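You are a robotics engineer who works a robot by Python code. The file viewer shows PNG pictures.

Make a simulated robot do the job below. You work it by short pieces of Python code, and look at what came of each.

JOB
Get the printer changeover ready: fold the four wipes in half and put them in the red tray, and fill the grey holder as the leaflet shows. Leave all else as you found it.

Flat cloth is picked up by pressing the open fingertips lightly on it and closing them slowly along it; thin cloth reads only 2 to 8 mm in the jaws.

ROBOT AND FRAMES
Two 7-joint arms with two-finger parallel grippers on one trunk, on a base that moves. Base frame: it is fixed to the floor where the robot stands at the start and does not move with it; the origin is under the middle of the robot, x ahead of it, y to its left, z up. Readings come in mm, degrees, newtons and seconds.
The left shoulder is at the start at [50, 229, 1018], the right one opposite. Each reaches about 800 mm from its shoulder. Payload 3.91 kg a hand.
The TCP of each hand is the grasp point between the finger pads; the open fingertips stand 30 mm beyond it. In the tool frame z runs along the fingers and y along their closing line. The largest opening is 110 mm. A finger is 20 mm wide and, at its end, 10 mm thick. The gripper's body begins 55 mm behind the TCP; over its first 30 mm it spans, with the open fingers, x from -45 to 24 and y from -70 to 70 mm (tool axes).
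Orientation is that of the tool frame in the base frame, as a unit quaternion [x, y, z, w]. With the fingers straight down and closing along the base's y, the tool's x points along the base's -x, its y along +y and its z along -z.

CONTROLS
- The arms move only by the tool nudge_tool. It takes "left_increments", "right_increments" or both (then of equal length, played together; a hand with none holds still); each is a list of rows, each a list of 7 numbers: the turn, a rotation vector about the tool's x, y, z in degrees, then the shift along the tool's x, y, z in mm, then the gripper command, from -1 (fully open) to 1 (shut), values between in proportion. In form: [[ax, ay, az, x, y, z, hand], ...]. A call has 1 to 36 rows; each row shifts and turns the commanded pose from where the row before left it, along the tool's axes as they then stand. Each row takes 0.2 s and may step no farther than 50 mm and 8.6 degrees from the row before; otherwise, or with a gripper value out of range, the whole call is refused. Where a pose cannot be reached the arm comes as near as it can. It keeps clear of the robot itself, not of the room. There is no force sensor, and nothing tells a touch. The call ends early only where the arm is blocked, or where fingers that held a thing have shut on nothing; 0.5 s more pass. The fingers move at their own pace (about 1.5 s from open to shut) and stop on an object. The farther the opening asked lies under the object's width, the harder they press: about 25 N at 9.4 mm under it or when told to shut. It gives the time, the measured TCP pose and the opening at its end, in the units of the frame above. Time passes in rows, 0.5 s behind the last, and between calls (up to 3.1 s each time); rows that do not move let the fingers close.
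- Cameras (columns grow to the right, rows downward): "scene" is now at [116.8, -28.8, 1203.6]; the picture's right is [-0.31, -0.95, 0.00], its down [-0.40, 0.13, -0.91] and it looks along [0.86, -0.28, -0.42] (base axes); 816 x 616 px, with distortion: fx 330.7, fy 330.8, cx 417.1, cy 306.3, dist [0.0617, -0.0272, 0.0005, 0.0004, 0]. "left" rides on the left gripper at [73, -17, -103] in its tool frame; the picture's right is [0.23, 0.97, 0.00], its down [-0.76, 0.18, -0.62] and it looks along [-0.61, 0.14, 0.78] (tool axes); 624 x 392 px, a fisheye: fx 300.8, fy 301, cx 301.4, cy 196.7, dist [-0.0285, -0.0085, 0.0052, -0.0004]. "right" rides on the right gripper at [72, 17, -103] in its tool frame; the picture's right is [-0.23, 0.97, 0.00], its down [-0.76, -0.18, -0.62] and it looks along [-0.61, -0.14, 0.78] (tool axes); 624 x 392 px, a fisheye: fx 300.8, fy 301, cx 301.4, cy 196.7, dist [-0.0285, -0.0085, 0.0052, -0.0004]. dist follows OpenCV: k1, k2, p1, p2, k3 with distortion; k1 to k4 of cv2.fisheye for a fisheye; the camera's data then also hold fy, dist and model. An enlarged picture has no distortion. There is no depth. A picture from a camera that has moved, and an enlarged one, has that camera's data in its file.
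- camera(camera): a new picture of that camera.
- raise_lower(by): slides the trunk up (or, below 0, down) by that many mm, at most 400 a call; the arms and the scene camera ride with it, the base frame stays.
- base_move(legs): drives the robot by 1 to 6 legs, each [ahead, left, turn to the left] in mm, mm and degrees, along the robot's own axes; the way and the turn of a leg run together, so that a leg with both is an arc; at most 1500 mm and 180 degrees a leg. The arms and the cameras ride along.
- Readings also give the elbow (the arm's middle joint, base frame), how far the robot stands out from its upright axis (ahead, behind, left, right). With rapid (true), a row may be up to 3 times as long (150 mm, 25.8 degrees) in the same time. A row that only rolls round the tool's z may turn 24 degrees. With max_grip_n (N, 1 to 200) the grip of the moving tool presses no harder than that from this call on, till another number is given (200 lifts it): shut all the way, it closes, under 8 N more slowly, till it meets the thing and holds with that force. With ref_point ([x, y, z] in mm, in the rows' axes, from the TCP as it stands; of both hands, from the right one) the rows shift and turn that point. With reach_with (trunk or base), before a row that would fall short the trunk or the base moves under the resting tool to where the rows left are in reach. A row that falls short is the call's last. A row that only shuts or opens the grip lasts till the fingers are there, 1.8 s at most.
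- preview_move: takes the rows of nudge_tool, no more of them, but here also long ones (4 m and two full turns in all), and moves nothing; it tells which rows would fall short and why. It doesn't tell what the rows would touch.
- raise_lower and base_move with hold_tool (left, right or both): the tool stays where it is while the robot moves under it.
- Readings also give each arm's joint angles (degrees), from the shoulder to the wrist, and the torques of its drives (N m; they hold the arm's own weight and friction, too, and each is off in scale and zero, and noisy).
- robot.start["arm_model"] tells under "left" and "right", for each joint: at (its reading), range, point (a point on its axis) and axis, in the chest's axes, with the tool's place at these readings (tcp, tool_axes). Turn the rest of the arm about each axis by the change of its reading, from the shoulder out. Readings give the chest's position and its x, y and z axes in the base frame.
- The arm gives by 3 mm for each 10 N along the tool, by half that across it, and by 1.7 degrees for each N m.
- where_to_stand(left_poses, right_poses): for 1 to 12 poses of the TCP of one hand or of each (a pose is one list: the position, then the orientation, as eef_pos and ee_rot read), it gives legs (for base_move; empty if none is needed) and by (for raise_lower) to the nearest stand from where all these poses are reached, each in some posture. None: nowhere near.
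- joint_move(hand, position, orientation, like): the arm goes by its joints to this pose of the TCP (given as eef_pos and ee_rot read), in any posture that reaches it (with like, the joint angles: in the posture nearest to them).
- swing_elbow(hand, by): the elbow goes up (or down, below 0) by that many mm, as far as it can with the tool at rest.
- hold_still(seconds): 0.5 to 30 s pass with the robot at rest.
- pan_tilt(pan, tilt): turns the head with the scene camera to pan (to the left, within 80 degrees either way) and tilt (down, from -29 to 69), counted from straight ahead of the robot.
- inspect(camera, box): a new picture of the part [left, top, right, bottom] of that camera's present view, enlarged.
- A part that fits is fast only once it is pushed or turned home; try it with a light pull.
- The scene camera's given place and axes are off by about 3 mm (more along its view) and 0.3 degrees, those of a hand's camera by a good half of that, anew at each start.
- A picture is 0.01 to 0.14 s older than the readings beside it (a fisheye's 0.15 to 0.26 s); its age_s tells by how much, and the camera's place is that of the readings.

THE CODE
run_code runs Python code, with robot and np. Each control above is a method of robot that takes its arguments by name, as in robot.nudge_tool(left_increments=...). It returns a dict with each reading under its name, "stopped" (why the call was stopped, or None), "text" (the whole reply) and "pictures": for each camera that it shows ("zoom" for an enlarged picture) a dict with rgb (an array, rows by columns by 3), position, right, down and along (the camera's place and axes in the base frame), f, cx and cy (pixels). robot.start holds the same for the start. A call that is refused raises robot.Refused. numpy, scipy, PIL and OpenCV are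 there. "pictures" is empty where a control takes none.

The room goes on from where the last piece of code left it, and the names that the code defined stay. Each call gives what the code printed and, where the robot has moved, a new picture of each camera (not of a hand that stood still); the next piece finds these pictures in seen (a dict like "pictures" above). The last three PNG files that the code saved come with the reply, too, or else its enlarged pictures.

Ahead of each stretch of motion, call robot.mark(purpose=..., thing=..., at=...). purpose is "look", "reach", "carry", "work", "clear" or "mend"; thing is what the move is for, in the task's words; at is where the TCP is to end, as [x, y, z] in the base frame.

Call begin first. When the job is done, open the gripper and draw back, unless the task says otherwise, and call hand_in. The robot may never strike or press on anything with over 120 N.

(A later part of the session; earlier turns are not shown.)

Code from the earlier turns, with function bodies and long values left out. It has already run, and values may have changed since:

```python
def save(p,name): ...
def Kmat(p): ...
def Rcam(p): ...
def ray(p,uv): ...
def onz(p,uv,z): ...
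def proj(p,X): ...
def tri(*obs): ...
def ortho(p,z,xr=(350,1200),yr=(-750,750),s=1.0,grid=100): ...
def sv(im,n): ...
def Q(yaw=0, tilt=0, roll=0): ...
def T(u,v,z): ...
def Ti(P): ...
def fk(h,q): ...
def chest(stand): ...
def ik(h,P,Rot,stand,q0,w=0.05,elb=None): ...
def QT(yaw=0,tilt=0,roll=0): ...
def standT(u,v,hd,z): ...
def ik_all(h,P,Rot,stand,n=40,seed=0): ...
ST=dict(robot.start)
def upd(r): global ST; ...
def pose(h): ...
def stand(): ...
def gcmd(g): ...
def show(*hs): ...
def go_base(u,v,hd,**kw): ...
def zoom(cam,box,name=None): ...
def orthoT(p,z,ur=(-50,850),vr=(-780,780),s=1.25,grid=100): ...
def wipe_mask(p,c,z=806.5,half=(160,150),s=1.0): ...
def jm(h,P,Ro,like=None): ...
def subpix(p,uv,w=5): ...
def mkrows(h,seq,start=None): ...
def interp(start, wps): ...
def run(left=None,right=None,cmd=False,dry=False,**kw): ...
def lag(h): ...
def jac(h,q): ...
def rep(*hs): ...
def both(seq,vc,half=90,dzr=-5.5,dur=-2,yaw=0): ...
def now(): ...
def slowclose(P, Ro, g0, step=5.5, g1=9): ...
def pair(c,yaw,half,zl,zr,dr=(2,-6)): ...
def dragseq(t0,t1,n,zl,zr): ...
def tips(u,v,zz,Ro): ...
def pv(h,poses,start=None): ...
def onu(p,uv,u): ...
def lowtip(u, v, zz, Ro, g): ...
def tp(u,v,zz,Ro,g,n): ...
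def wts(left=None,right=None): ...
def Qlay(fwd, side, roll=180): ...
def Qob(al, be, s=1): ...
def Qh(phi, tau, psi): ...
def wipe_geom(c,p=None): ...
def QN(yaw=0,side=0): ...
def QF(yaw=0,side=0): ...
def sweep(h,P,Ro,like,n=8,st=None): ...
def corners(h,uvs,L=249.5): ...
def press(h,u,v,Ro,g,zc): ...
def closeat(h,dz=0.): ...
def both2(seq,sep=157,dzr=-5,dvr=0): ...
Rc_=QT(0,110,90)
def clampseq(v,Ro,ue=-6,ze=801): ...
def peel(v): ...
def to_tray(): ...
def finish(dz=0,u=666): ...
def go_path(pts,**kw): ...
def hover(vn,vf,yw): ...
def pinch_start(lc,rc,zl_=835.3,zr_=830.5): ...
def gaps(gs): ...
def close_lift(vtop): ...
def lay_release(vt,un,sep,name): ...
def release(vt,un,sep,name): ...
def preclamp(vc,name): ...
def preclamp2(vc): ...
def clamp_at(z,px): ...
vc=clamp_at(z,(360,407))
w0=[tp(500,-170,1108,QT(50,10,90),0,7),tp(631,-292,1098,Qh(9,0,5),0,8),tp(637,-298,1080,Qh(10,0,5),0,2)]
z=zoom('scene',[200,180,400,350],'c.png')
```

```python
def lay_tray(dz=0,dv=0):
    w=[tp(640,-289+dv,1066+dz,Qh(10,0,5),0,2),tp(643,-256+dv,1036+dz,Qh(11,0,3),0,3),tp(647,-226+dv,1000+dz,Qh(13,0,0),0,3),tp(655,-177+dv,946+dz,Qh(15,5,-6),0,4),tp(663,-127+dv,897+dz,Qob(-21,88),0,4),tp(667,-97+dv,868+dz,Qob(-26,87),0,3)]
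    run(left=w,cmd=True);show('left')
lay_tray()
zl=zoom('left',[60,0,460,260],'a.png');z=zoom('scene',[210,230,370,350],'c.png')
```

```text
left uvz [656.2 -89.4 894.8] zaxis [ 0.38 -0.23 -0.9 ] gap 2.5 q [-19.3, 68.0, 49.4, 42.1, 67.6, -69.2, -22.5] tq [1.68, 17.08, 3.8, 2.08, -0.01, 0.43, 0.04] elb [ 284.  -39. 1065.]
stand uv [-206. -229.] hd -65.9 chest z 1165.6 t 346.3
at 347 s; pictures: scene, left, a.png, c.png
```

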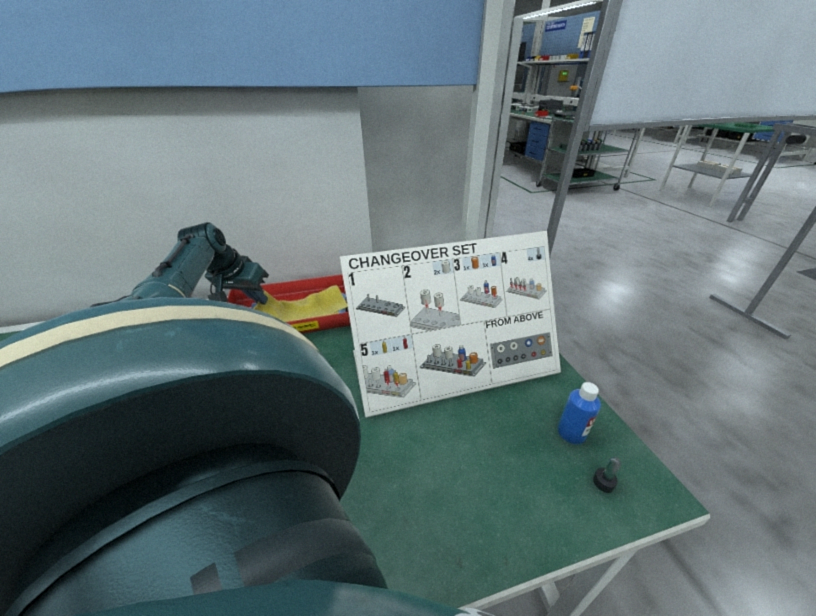

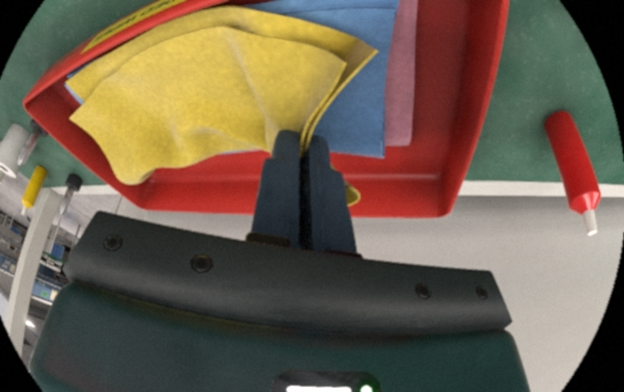

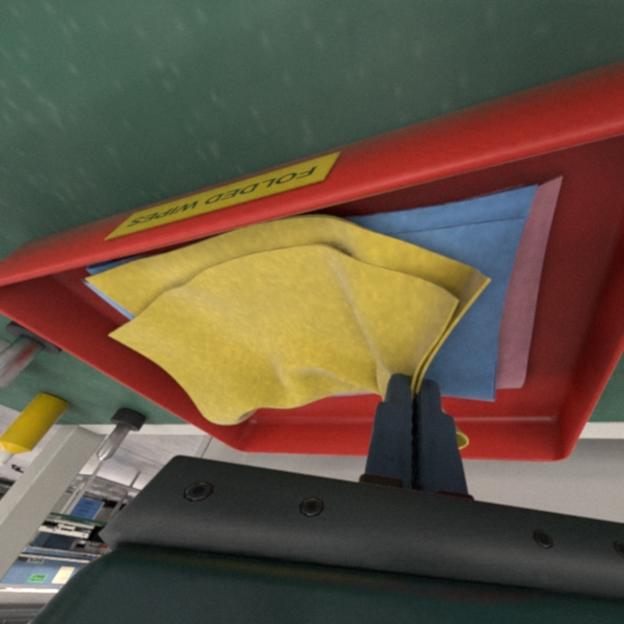

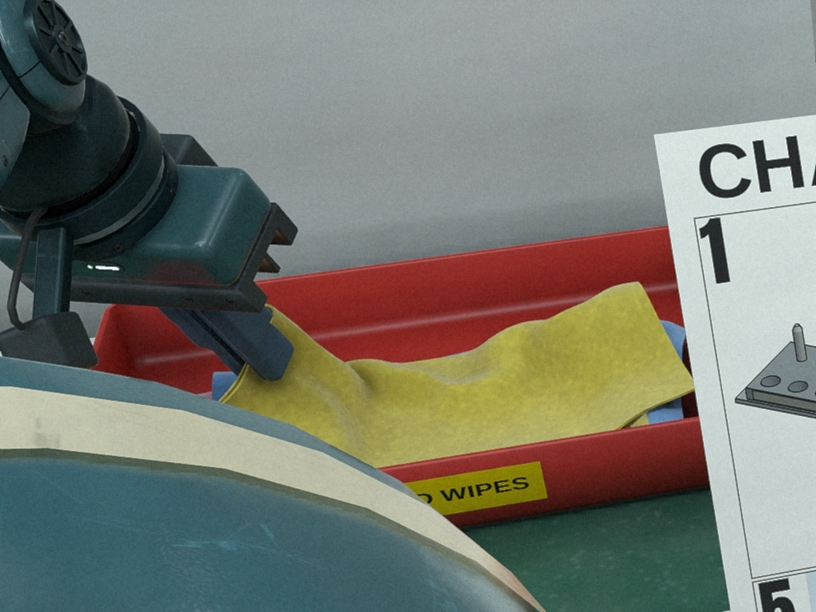

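```python
X,e=tri((zl,(109,334)),(z,(694,391)));print('top corner',Ti(X).round(0),e)
X,e=tri((zl,(222,424)),(z,(640,283)));print('fold end',Ti(X).round(0),e)
print('bottom corner',Ti(onz(zl,(85,280),816)).round(0),'blue',Ti(onz(zl,(88,268),812)).round(0))
print('edges mid',Ti(onz(zl,[(320,214),(320,243)],822)).round(0))
zoom('left',[50,40,230,200],'a.png');
```

```text
top corner [ 630. -297.  839.] [4.6, 4.6]
fold end [ 714. -279.  857.] [4.3, 4.3]
bottom corner [ 611. -310.  816.] blue [ 607. -303.  812.]
edges mid [[ 601. -129.  822.]
 [ 612. -135.  822.]]
at 347 s; pictures: a.png
```

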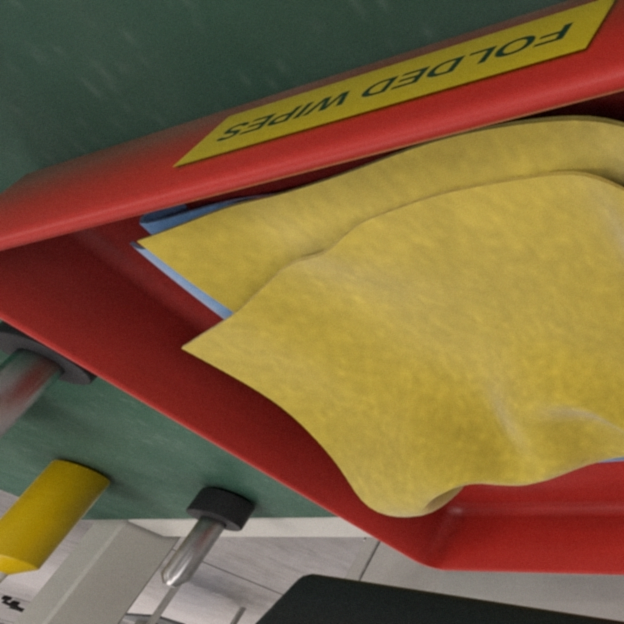

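```python
run(left=[tp(666,-78,856,Qob(-25,87),0,2),tp(664,-56,848,Qob(-25,90),0,3)],cmd=True);rep('left')
zl=zoom('left',[40,0,460,260],'a.png');z=zoom('scene',[210,230,370,350],'c.png')
```

```text
left uvz [652.3 -49.8 875.8] lag [-0.2  0.9  0.6] gap 2.5 tq [1.59, 16.84, 3.94, 1.62, 0.08, 0.58, -0.01]
at 349 s; pictures: scene, left, a.png, c.png
```

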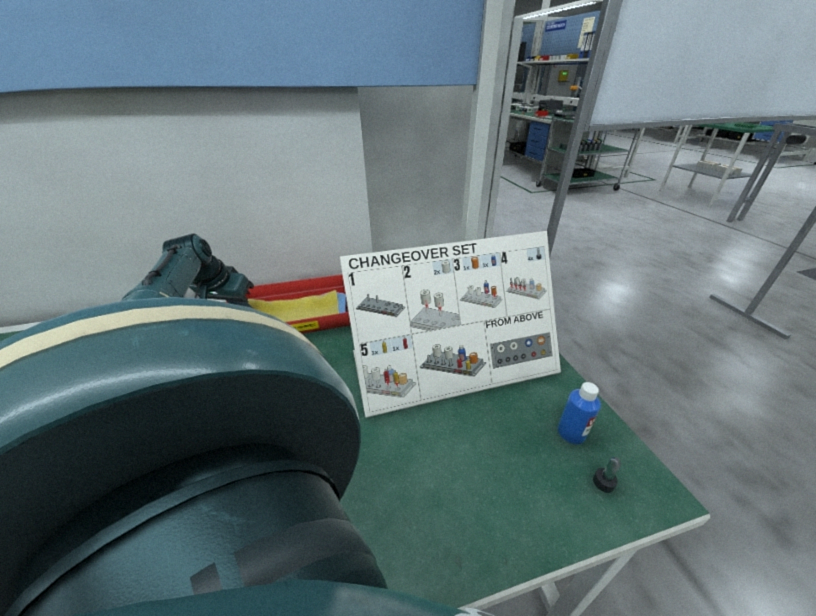

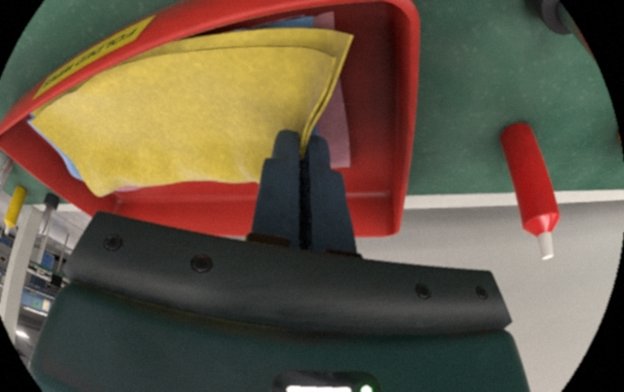

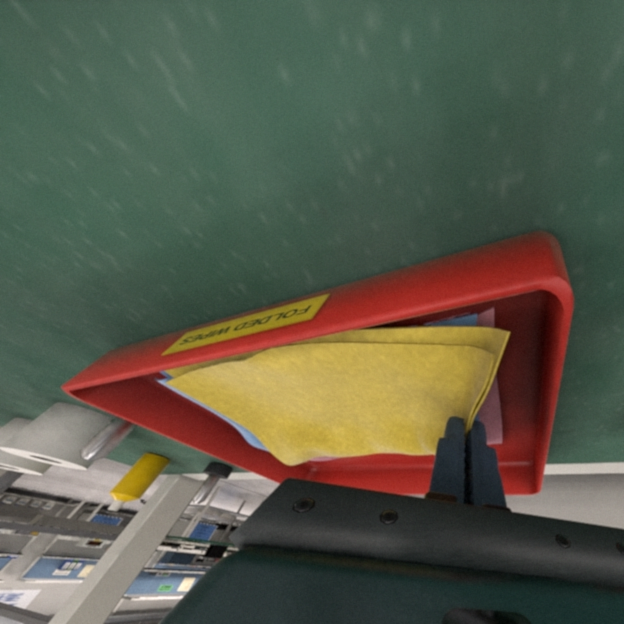

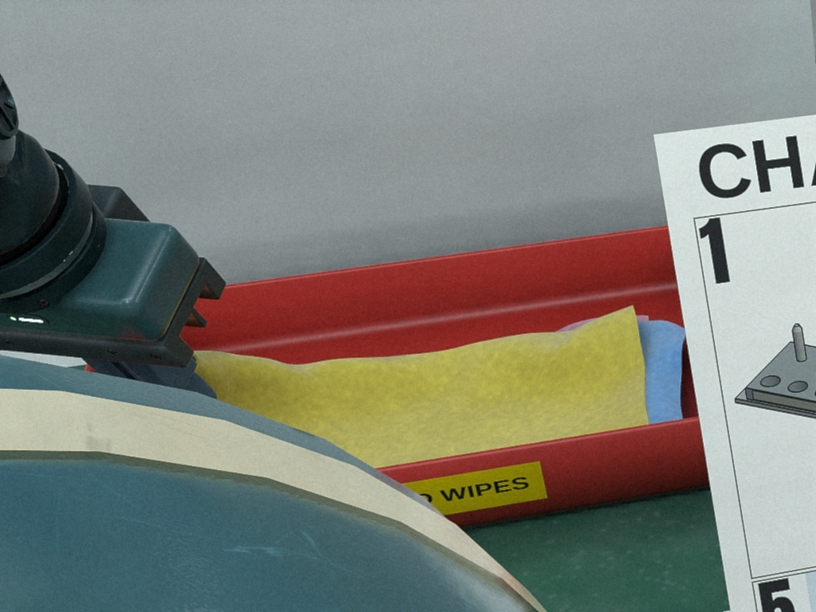

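```python
def letgo(name,v0=-56,z0=848,u=664):
    robot.mark(purpose='clear',thing=name,at=T(596,-130,1040).tolist())
    Re=Qob(-28,93)
    run(left=[tp(u,v0+4,z0-3,Qob(-26,91),20,3),tp(u,-37,z0-1,Re,22,2),tp(655,-30,900,Re,26,3),tp(600,-130,1010,Qh(6,0,0),100,7)],cmd=True);show('left')
    zl=zoom('left',[130,0,480,260],'a.png'); sv(orthoT(zl,820,(570,800),(-350,20),0.4,50),'b.png'); z=zoom('scene',[220,250,360,355],'c.png')
    return zl,z
zl,z=letgo('folded yellow wipe')
```

```text
left uvz [ 597.2 -129.5 1040.2] zaxis [ 0.11  0.01 -0.99] gap 100.3 q [-34.5, 81.4, 63.9, 56.1, 64.2, -103.7, 20.7] tq [3.92, 13.82, 4.93, 0.44, -0.09, 0.39, -0.04] elb [ 304.  -44. 1137.]
stand uv [-206. -229.] hd -65.9 chest z 1165.6 t 352.2
at 352 s; pictures: scene, left, a.png, b.png, c.png
```

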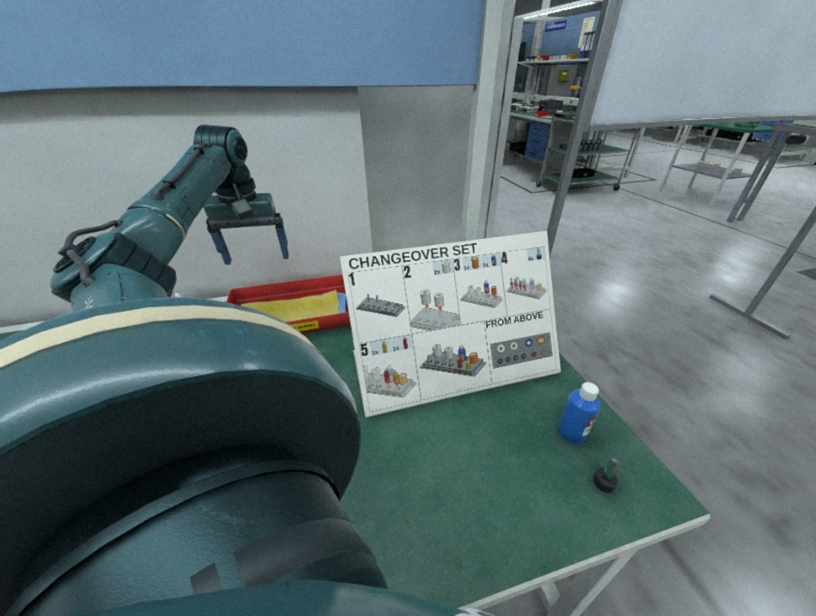

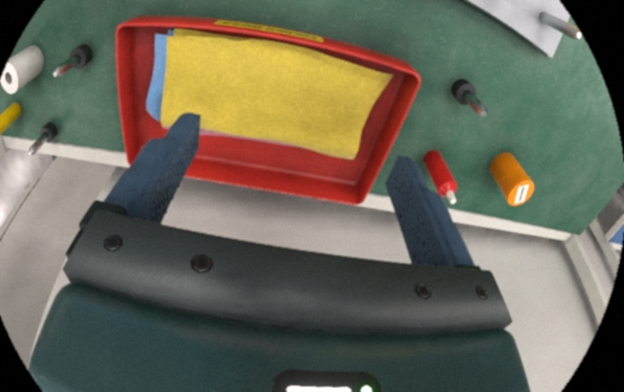

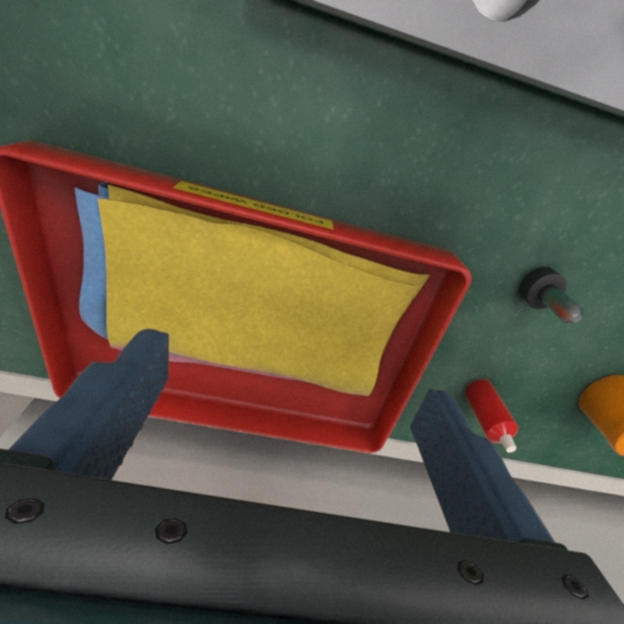

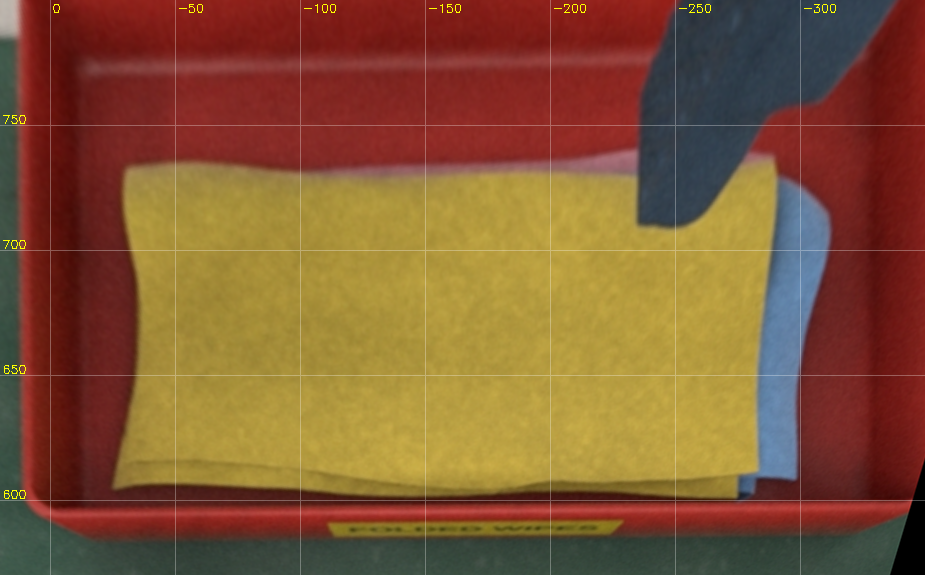

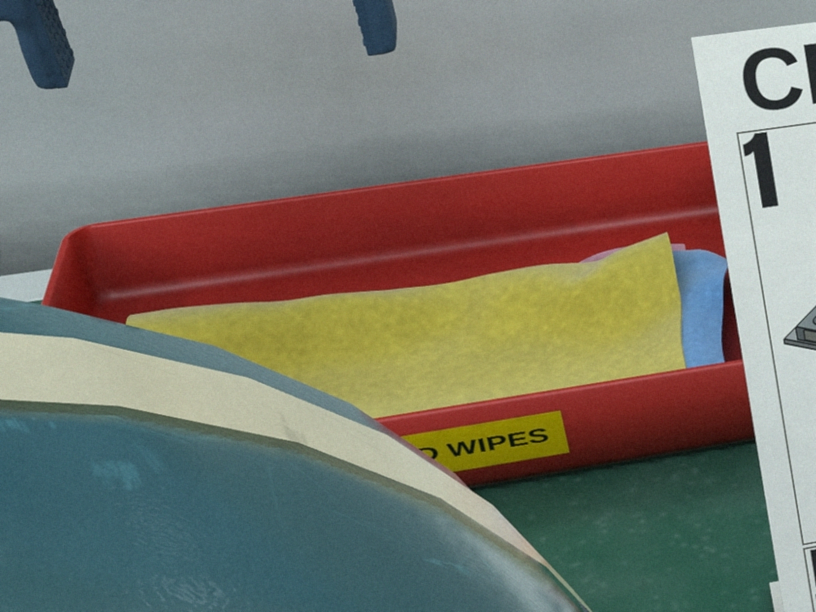

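```python
robot.mark(purpose='reach',thing='white wipe',at=T(80,445,835).tolist())
run(left=[(T(420,-170,1040),Qh(0,0,15),46,6)],cmd=True)
go_path([(-285,-90,-35),(-312,452,0)])
upd(robot.pan_tilt(pan=0,tilt=42)); show()
cen,yaw,cor,n,Z=wipe_geom((156,450)); print(cen,yaw,cor,n)
```

```text
left uvz [ -71.9 1059.2 1040.4] zaxis [-0.  0. -1.] gap 46.3 q [-61.5, 62.9, 87.0, 105.7, 83.1, -115.1, 68.3] tq [0.78, 6.43, 5.67, -0.92, -0.08, 0.15, -0.02] elb [-336.  990. 1105.]
right uvz [-18.7 139.2 999.2] zaxis [ 0.16  0.05 -0.99] gap 40.3 q [59.4, 97.0, -55.4, 142.2, 91.1, -81.0, -63.2] tq [4.41, 3.89, 4.39, -0.13, -0.03, 0.12, -0.01] elb [-278.  -66. 1186.]
stand uv [-296.  475.] hd -2.1 chest z 1165.1 t 362.2
[160.06 445.7 ] 0.6930711162310553 [[279. 573.]
 [283. 326.]
 [ 33. 324.]
 [ 29. 571.]] 61800
at 362 s; pictures: scene, right, left, 535_zoom.png
```

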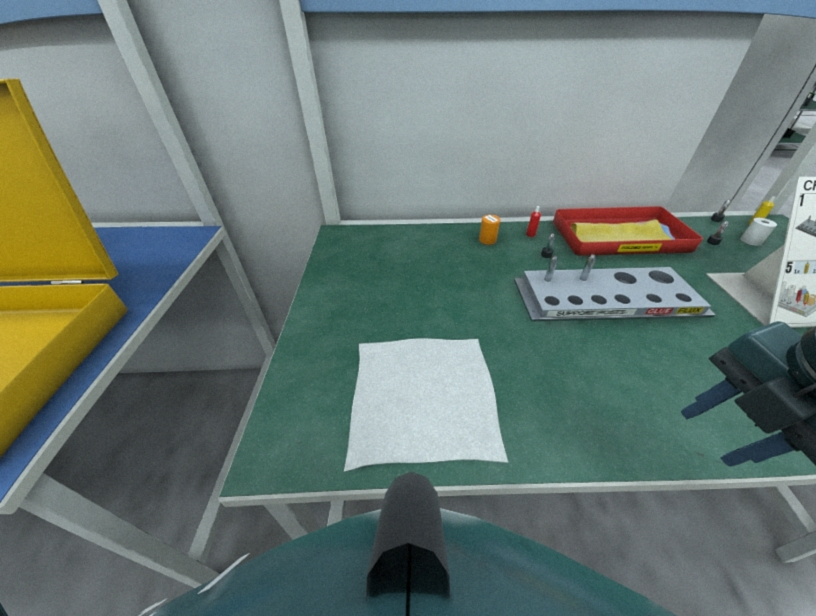

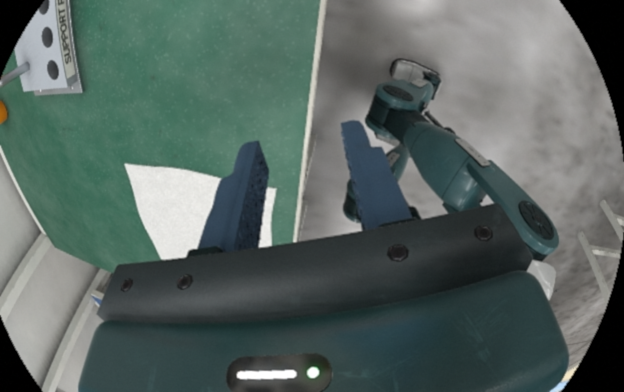

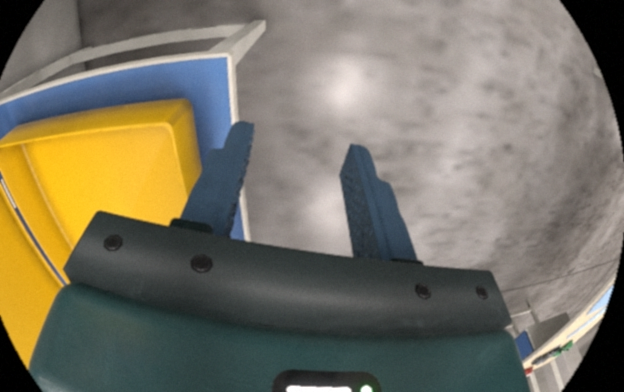

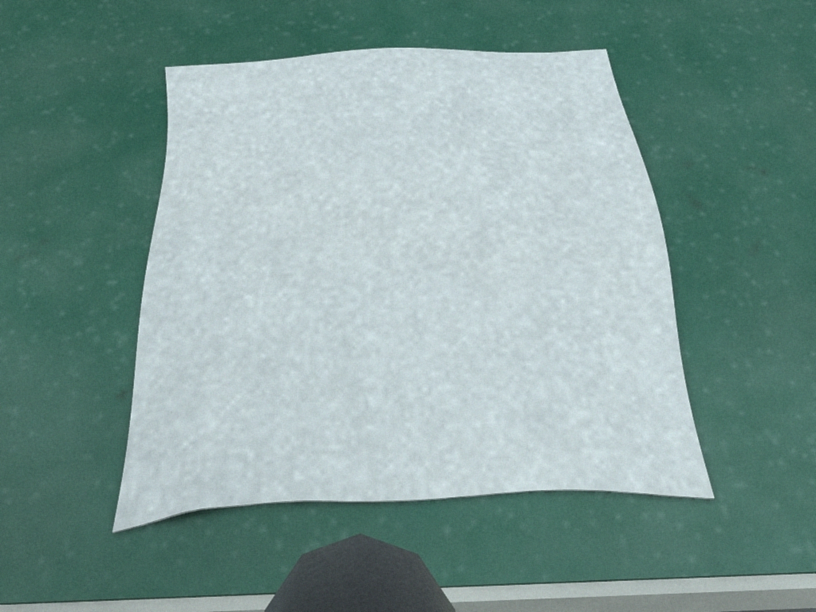

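```python
ZH3=zoom('scene',[690,185,800,265])
def hover(vn,vf,yw):
    jm('left',T(80,vn+25,995),QN(yw),[72,14,-75,97,68,-104,76])
    wl=[(T(80,vn+3,935),QN(yw,-0.4),46,10),(T(80,vn,880),QN(yw,-0.4),46,6)]
    wr=[(T(140,vf-150,1000),QT(60,5,-90),46,7),(T(220,vf-30,960),QF(yw-8),46,5),(T(237,vf,876),QF(yw),46,4)]
    run(left=wl,right=wr); show()
hover(439.5,440.5,0.4)
```

```text
left uvz [ 80.7 440.3 879.1] zaxis [-0. -0. -1.] gap 46.3 q [76.5, 12.9, -92.8, 100.1, 76.0, -86.4, 90.4] tq [12.76, -0.77, 6.24, -0.53, -0.12, 0.19, 0.07] elb [  61.  740. 1092.]
right uvz [237.1 439.8 876.5] zaxis [-0.01  0.   -1.  ] gap 46.3 q [72.4, 7.5, -79.1, 63.9, 71.0, -89.7, -127.8] tq [16.23, -1.08, 5.17, 2.53, 0.03, 0.07, 0.04] elb [  41.  212. 1074.]
stand uv [-296.  475.] hd -2.1 chest z 1164.3 t 371.6
at 372 s; pictures: scene, right, left, 537_zoom.png
```

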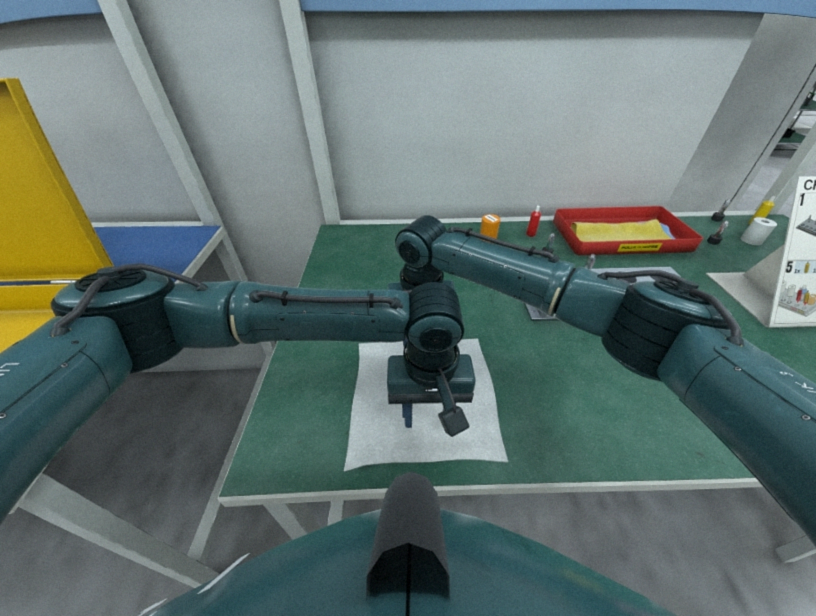

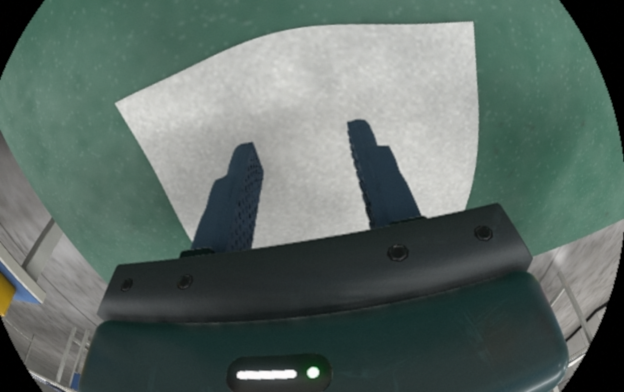

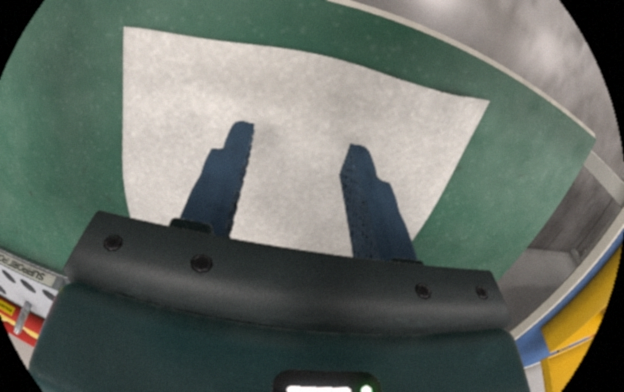

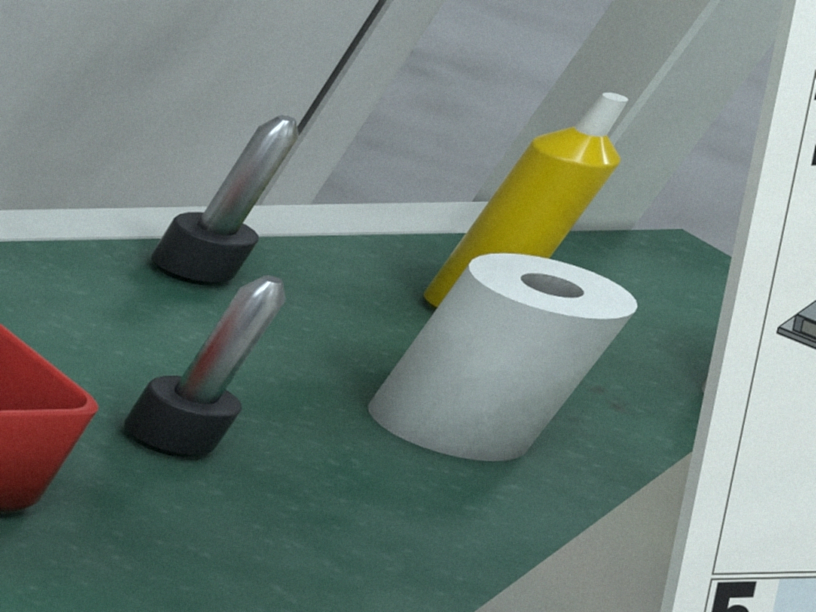

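```python
pn,pf,yw=pinch_start([(124,27),(490,100)],[(473,21),(115,102)],835.2,830.2)
robot.mark(purpose='work',thing='white wipe',at=T(18,396,846).tolist())
run(**gaps([38,28]),cmd=True);rep()
```

```text
left z 806.6 [[37.0, 314.3], [28.6, 563.7]] mid [ 32.8 439. ]
right z 800.4 [[285.0, 319.0], [282.7, 568.5]] mid [283.8 443.7]
[ 81.76 438.42] [239.83 441.39] 1.077063472013824
left uvz [ 82.8 438.9 835.1] lag [1.  0.4 3.4] gap 46.1 tq [10.0, -0.14, 2.92, -0.38, -0.17, 0.12, 0.06]
right uvz [239.7 441.6 830.2] lag [-0.1  0.2  3.2] gap 46.3 tq [13.96, -1.87, 3.49, 2.22, 0.1, 0.07, 0.01]
left uvz [ 82.7 437.8 835.3] lag [ 0.9 -0.7  3.6] gap 25.9 tq [10.29, 0.54, 3.17, -0.6, 0.06, -0.23, -0.01]
right uvz [239.6 441.8 830.2] lag [-0.2  0.4  3.2] gap 27.5 tq [13.77, -1.31, 3.39, 1.77, -0.02, 0.02, 0.0]
at 375 s; pictures: scene, right, left
```

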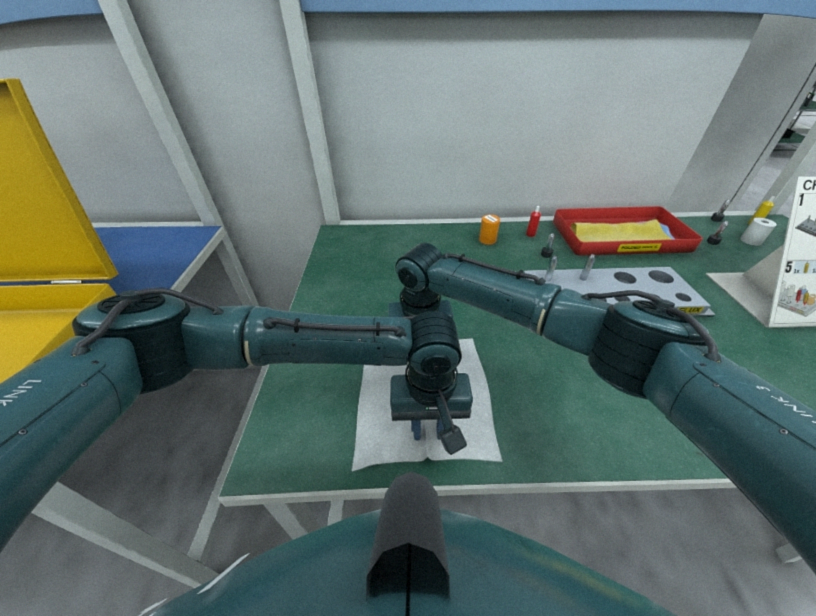

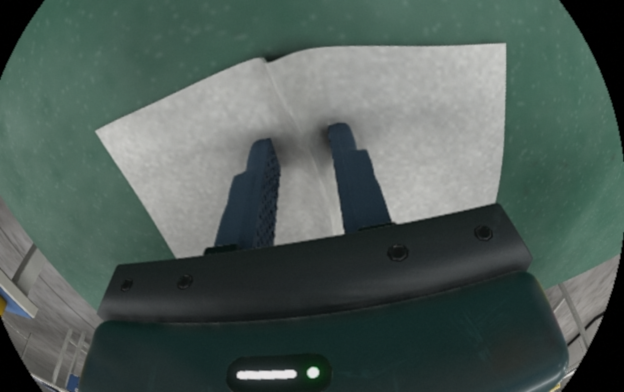

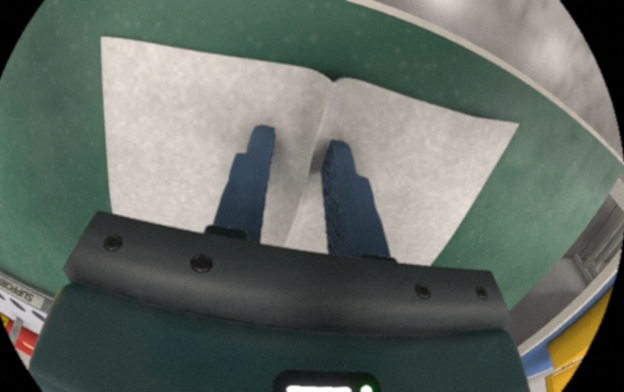

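```python
sep=close_lift(535)
assert min(ST['left_finger_gap'],ST['right_finger_gap'])>1.5
zl=zoom('left',[200,0,420,240],'a.png');zr=zoom('right',[190,0,410,200],'b.png')
vt=535;un=18
run(**both2([(un,vt-17,950,10,0,3),(un,vt-60,915,18,0,4),(un,vt-110,872,28,0,5),(un,vt-144,846,36,0,4)],sep=sep+2),cmd=True);rep()
```

```text
left uvz [ 82.8 438.8 835.1] lag [1.  0.3 3.4] gap 2.2 tq [10.37, -0.36, 3.6, -0.86, -0.04, 0.27, 0.02]
right uvz [239.4 441.5 830.2] lag [-0.5  0.1  3.2] gap 7.0 tq [13.9, -1.53, 3.46, 1.91, 0.02, 0.02, 0.0]
left uvz [ 18.7 534.9 982. ] lag [ 0.7 -0.1  0. ] gap 2.2 tq [11.36, -0.17, 5.11, -1.45, 0.13, 0.04, 0.04]
right uvz [179.5 535.3 977.6] lag [-0.6  0.3  0.6] gap 2.2 tq [16.25, -1.71, 5.38, 1.57, -0.13, 0.11, 0.04]
left uvz [ 18.8 391.6 844.4] lag [ 0.8  0.6 -1.6] gap 2.2 tq [11.3, -1.68, 5.7, -0.93, 0.36, -0.29, -0.02]
right uvz [181.  390.3 841.9] lag [-1.1 -0.7  0.9] gap 2.2 tq [14.92, 0.37, 5.72, 3.1, 0.09, 0.64, 0.03]
at 388 s; pictures: scene, right, left, a.png, b.png
```

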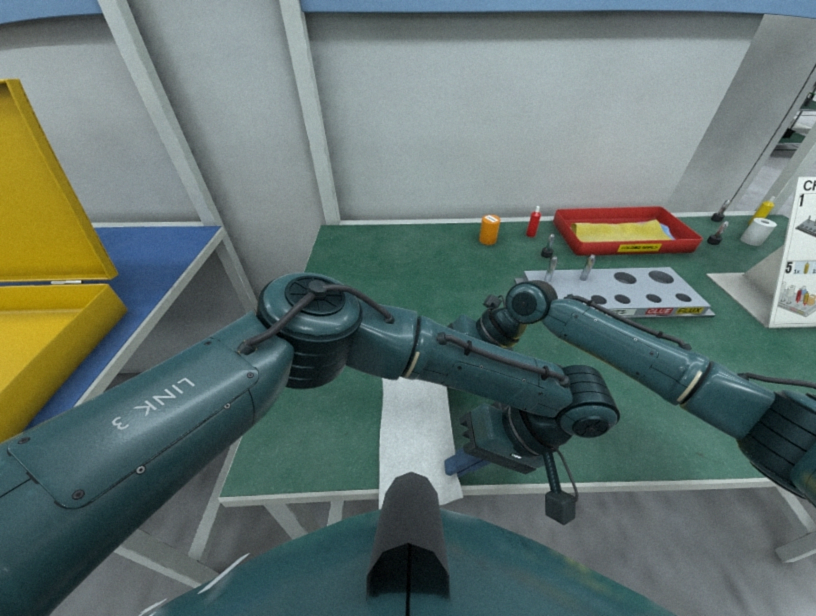

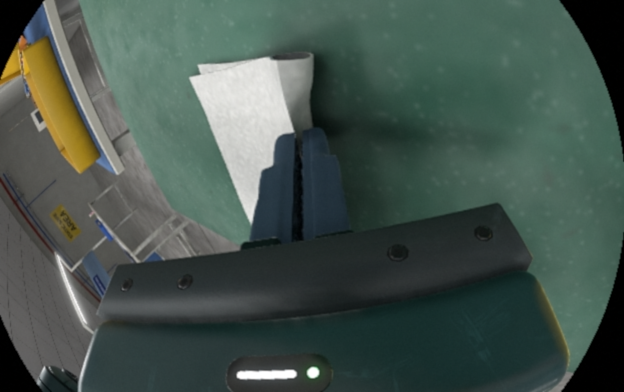

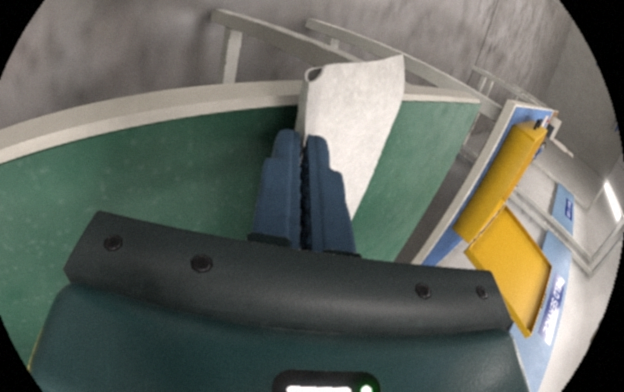

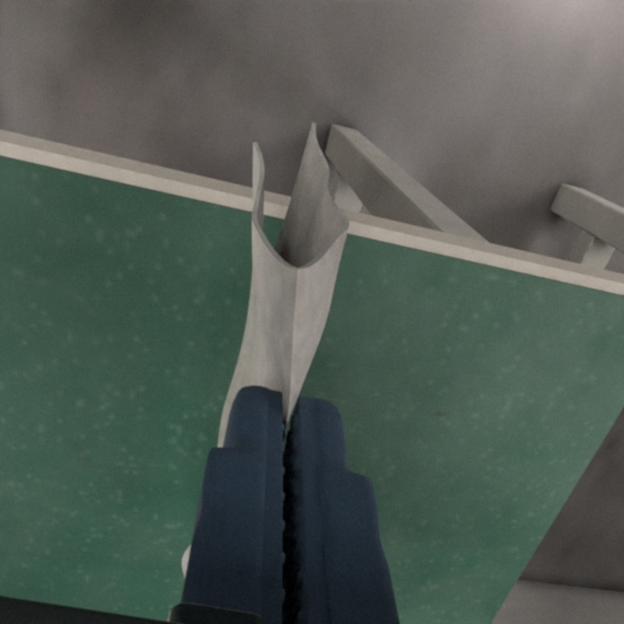

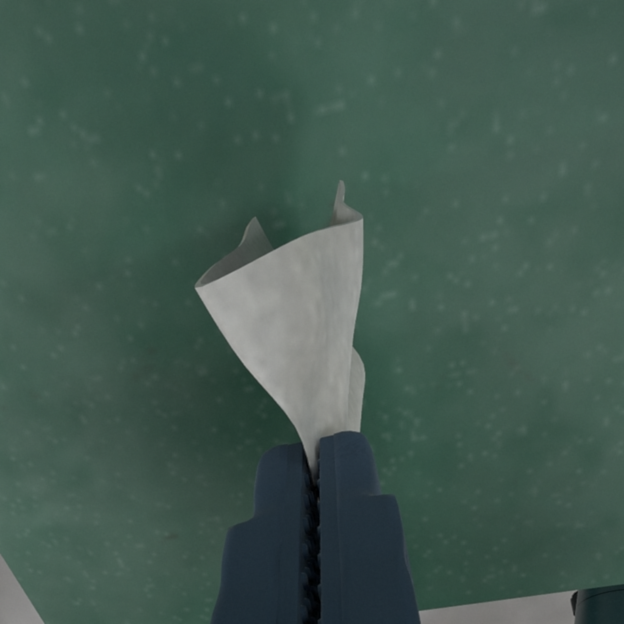

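```python
release(535,18,sep+2,'white wipe')
vc=455
robot.mark(purpose='reach',thing='folded white wipe',at=T(-36,vc,795).tolist())
go_base(-484,vc-105,0); show('left')
zl,z=preclamp2(vc)
```

```text
left uvz [ 46.3 475.5 904.5] lag [ 1.3  0.5 -0.5] gap 60.3 tq [12.47, -0.35, 5.87, -0.89, -0.04, -0.09, 0.05]
right uvz [ 109.6  204.8 1005.3] lag [-0.4 -0.2  0.3] gap 40.1 tq [11.4, 1.89, 5.46, 1.08, -0.06, 0.08, 0.02]
left uvz [-133.6  364.8  904.3] zaxis [ 0.09  0.15 -0.98] gap 60.3 q [86.5, 13.1, -100.9, 112.1, 78.5, -89.9, 67.2] tq [12.29, 0.57, 6.14, -1.34, -0.08, 0.12, -0.07] elb [-122.  631. 1144.]
stand uv [-476.  346.] hd 0.5 chest z 1166.0 t 393.9
left uvz [-78.8 454.4 776.6] zaxis [ 0.94 -0.    0.34] gap 57.2 q [46.5, 13.7, -133.6, 77.5, -53.7, -115.3, 45.1] tq [9.76, 0.04, 2.7, 0.78, -0.62, -0.36, -0.01] elb [-217.  638.  947.]
stand uv [-476.  346.] hd 0.4 chest z 1166.4 t 397.9
at 398 s; pictures: scene, right, left, a.png, c.png
```

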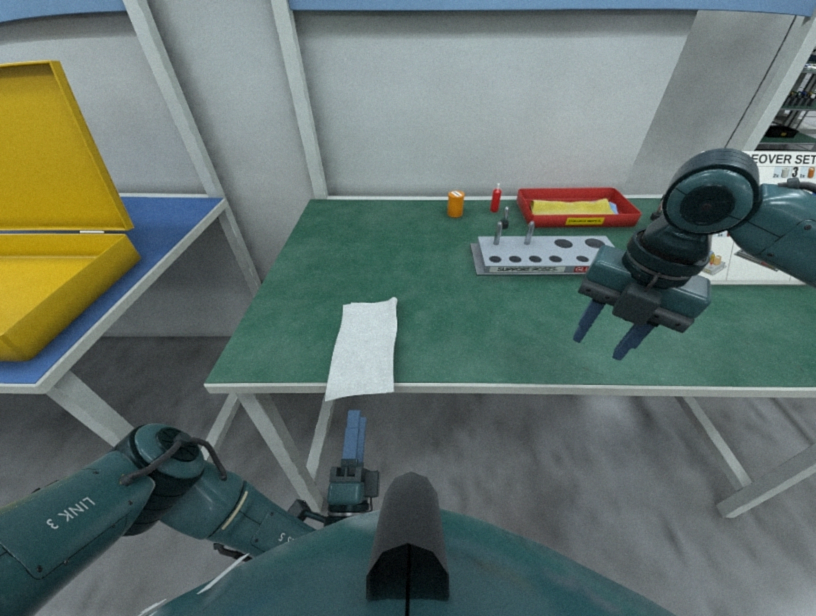

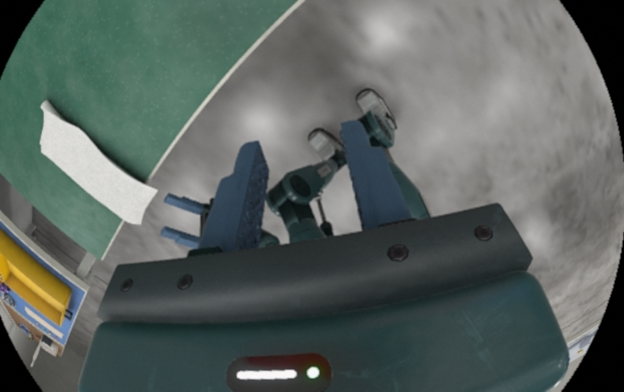

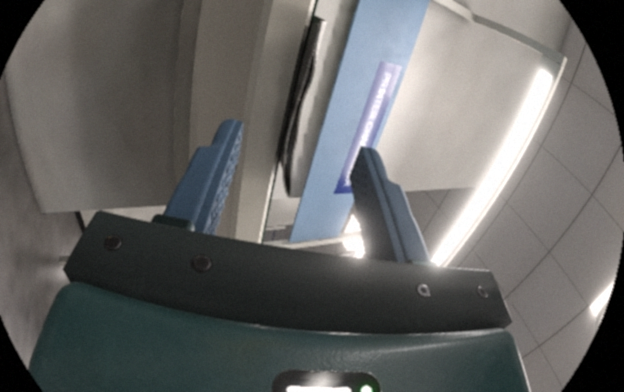

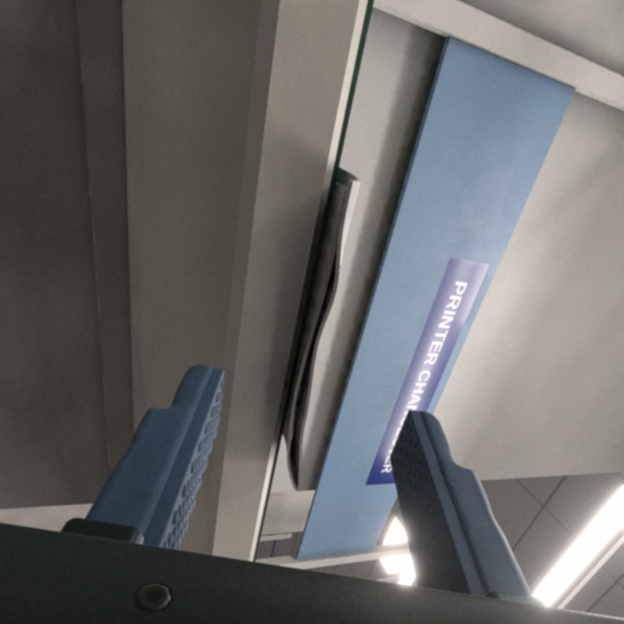

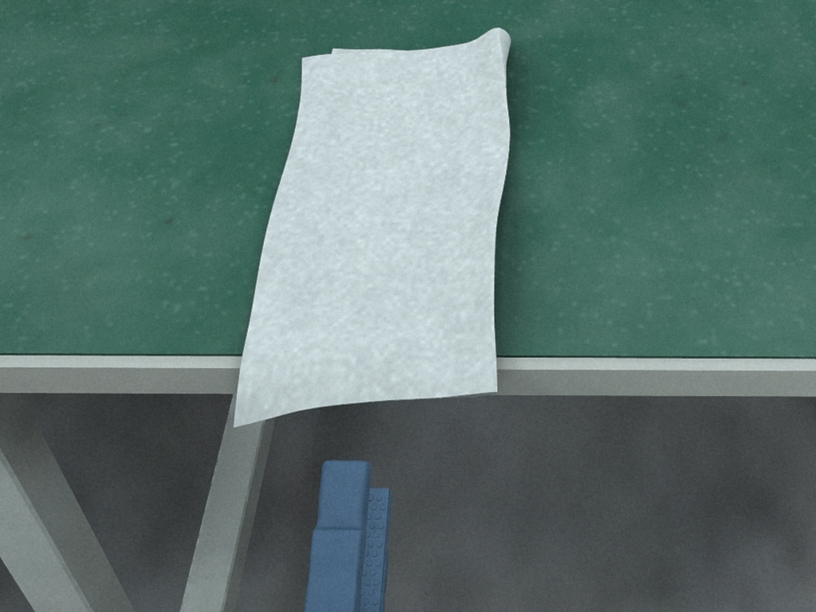

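```python
vc=clamp_at(z,(366,403))
zl=zoom('left',[150,0,450,230],'a.png'); z=zoom('scene',[270,290,470,450],'c.png')
```

```text
mid edge [-23.12 455.22 801.  ] bench [4.1  3.96]
left uvz [-35.1 452.5 793.3] lag [-0.6 -1.3  0.6] gap 2.5 tq [9.86, -0.07, 3.48, 1.14, -0.72, -0.34, -0.01]
at 401 s; pictures: scene, left, a.png, c.png
```

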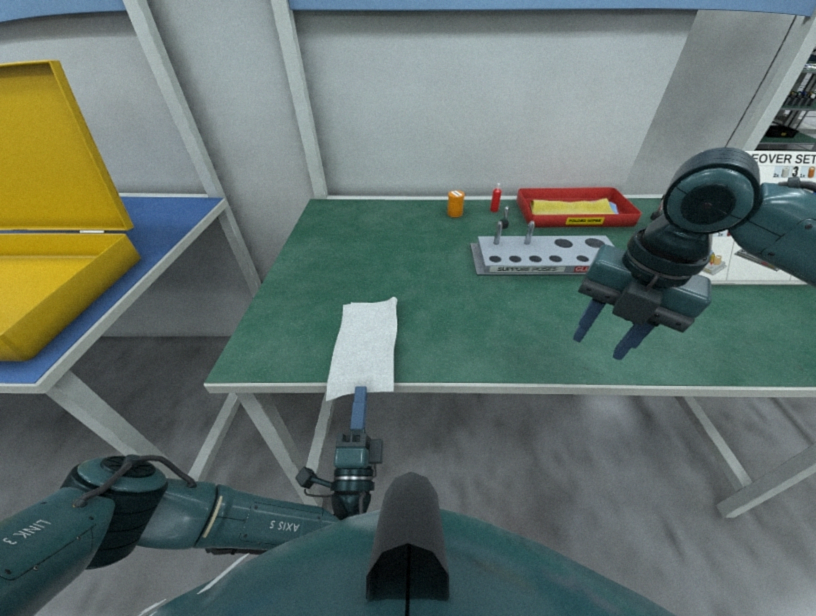

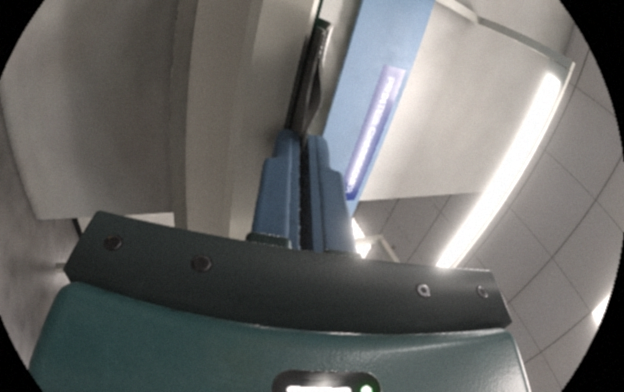

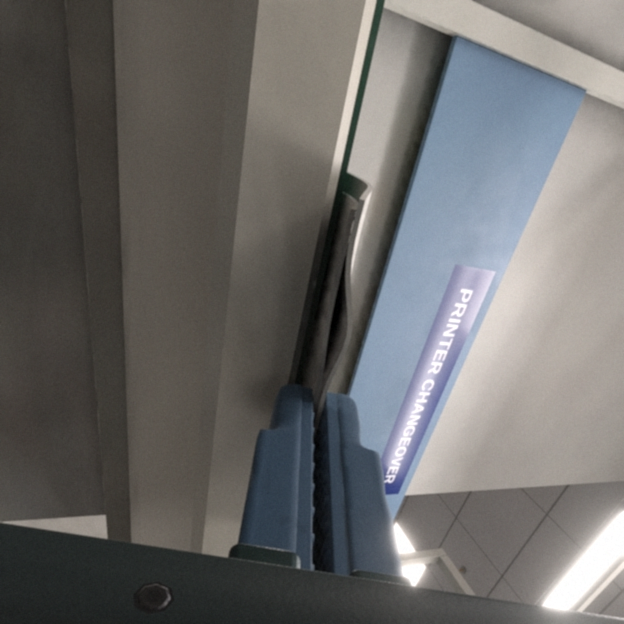

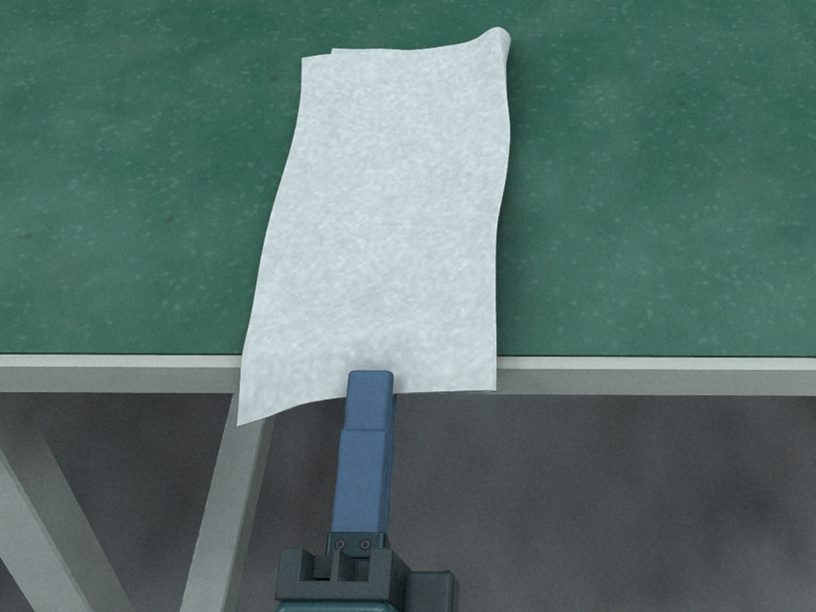

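```python
robot.mark(purpose='carry',thing='folded white wipe',at=T(652,-52,880).tolist())
peel(vc);rep('left')
assert ST['left_finger_gap']>1.5
to_tray()
w0=[tp(500,-170,1110,QT(50,10,90),0,7),tp(631,-292,1102,Qh(9,0,3),0,8),tp(637,-298,1088,Qh(10,0,2),0,2)]
run(left=w0);show('left')
z=zoom('scene',[200,180,400,350],'c.png'); zl=zoom('left',[180,0,420,200],'a.png')
```

```text
left uvz [  96.8  461.7 1136.9] lag [-0.7 -0.  -0.4] gap 2.5 tq [15.77, 0.73, 5.7, -1.02, -0.36, 0.34, 0.04]
left uvz [ 360.6  -85.7 1136.7] zaxis [ 0.21  0.   -0.98] gap 2.5 q [96.3, 132.9, -59.4, 117.9, 93.1, -115.4, -39.9] tq [-2.83, -1.04, 5.51, -2.48, -0.3, 0.32, -0.04] elb [ 158.  103. 1155.]
stand uv [-206. -224.] hd -65.8 chest z 1167.1 t 423.0
left uvz [ 632.8 -296.7 1115.9] zaxis [ 0.17  0.   -0.98] gap 2.5 q [-52.3, 122.6, 23.8, 22.2, 123.5, -87.0, 23.0] tq [10.25, 9.07, 2.32, -4.98, -0.18, 0.46, -0.02] elb [ 317. -205. 1258.]
stand uv [-206. -224.] hd -65.8 chest z 1166.8 t 427.5
at 428 s; pictures: scene, right, left, c.png, a.png
```

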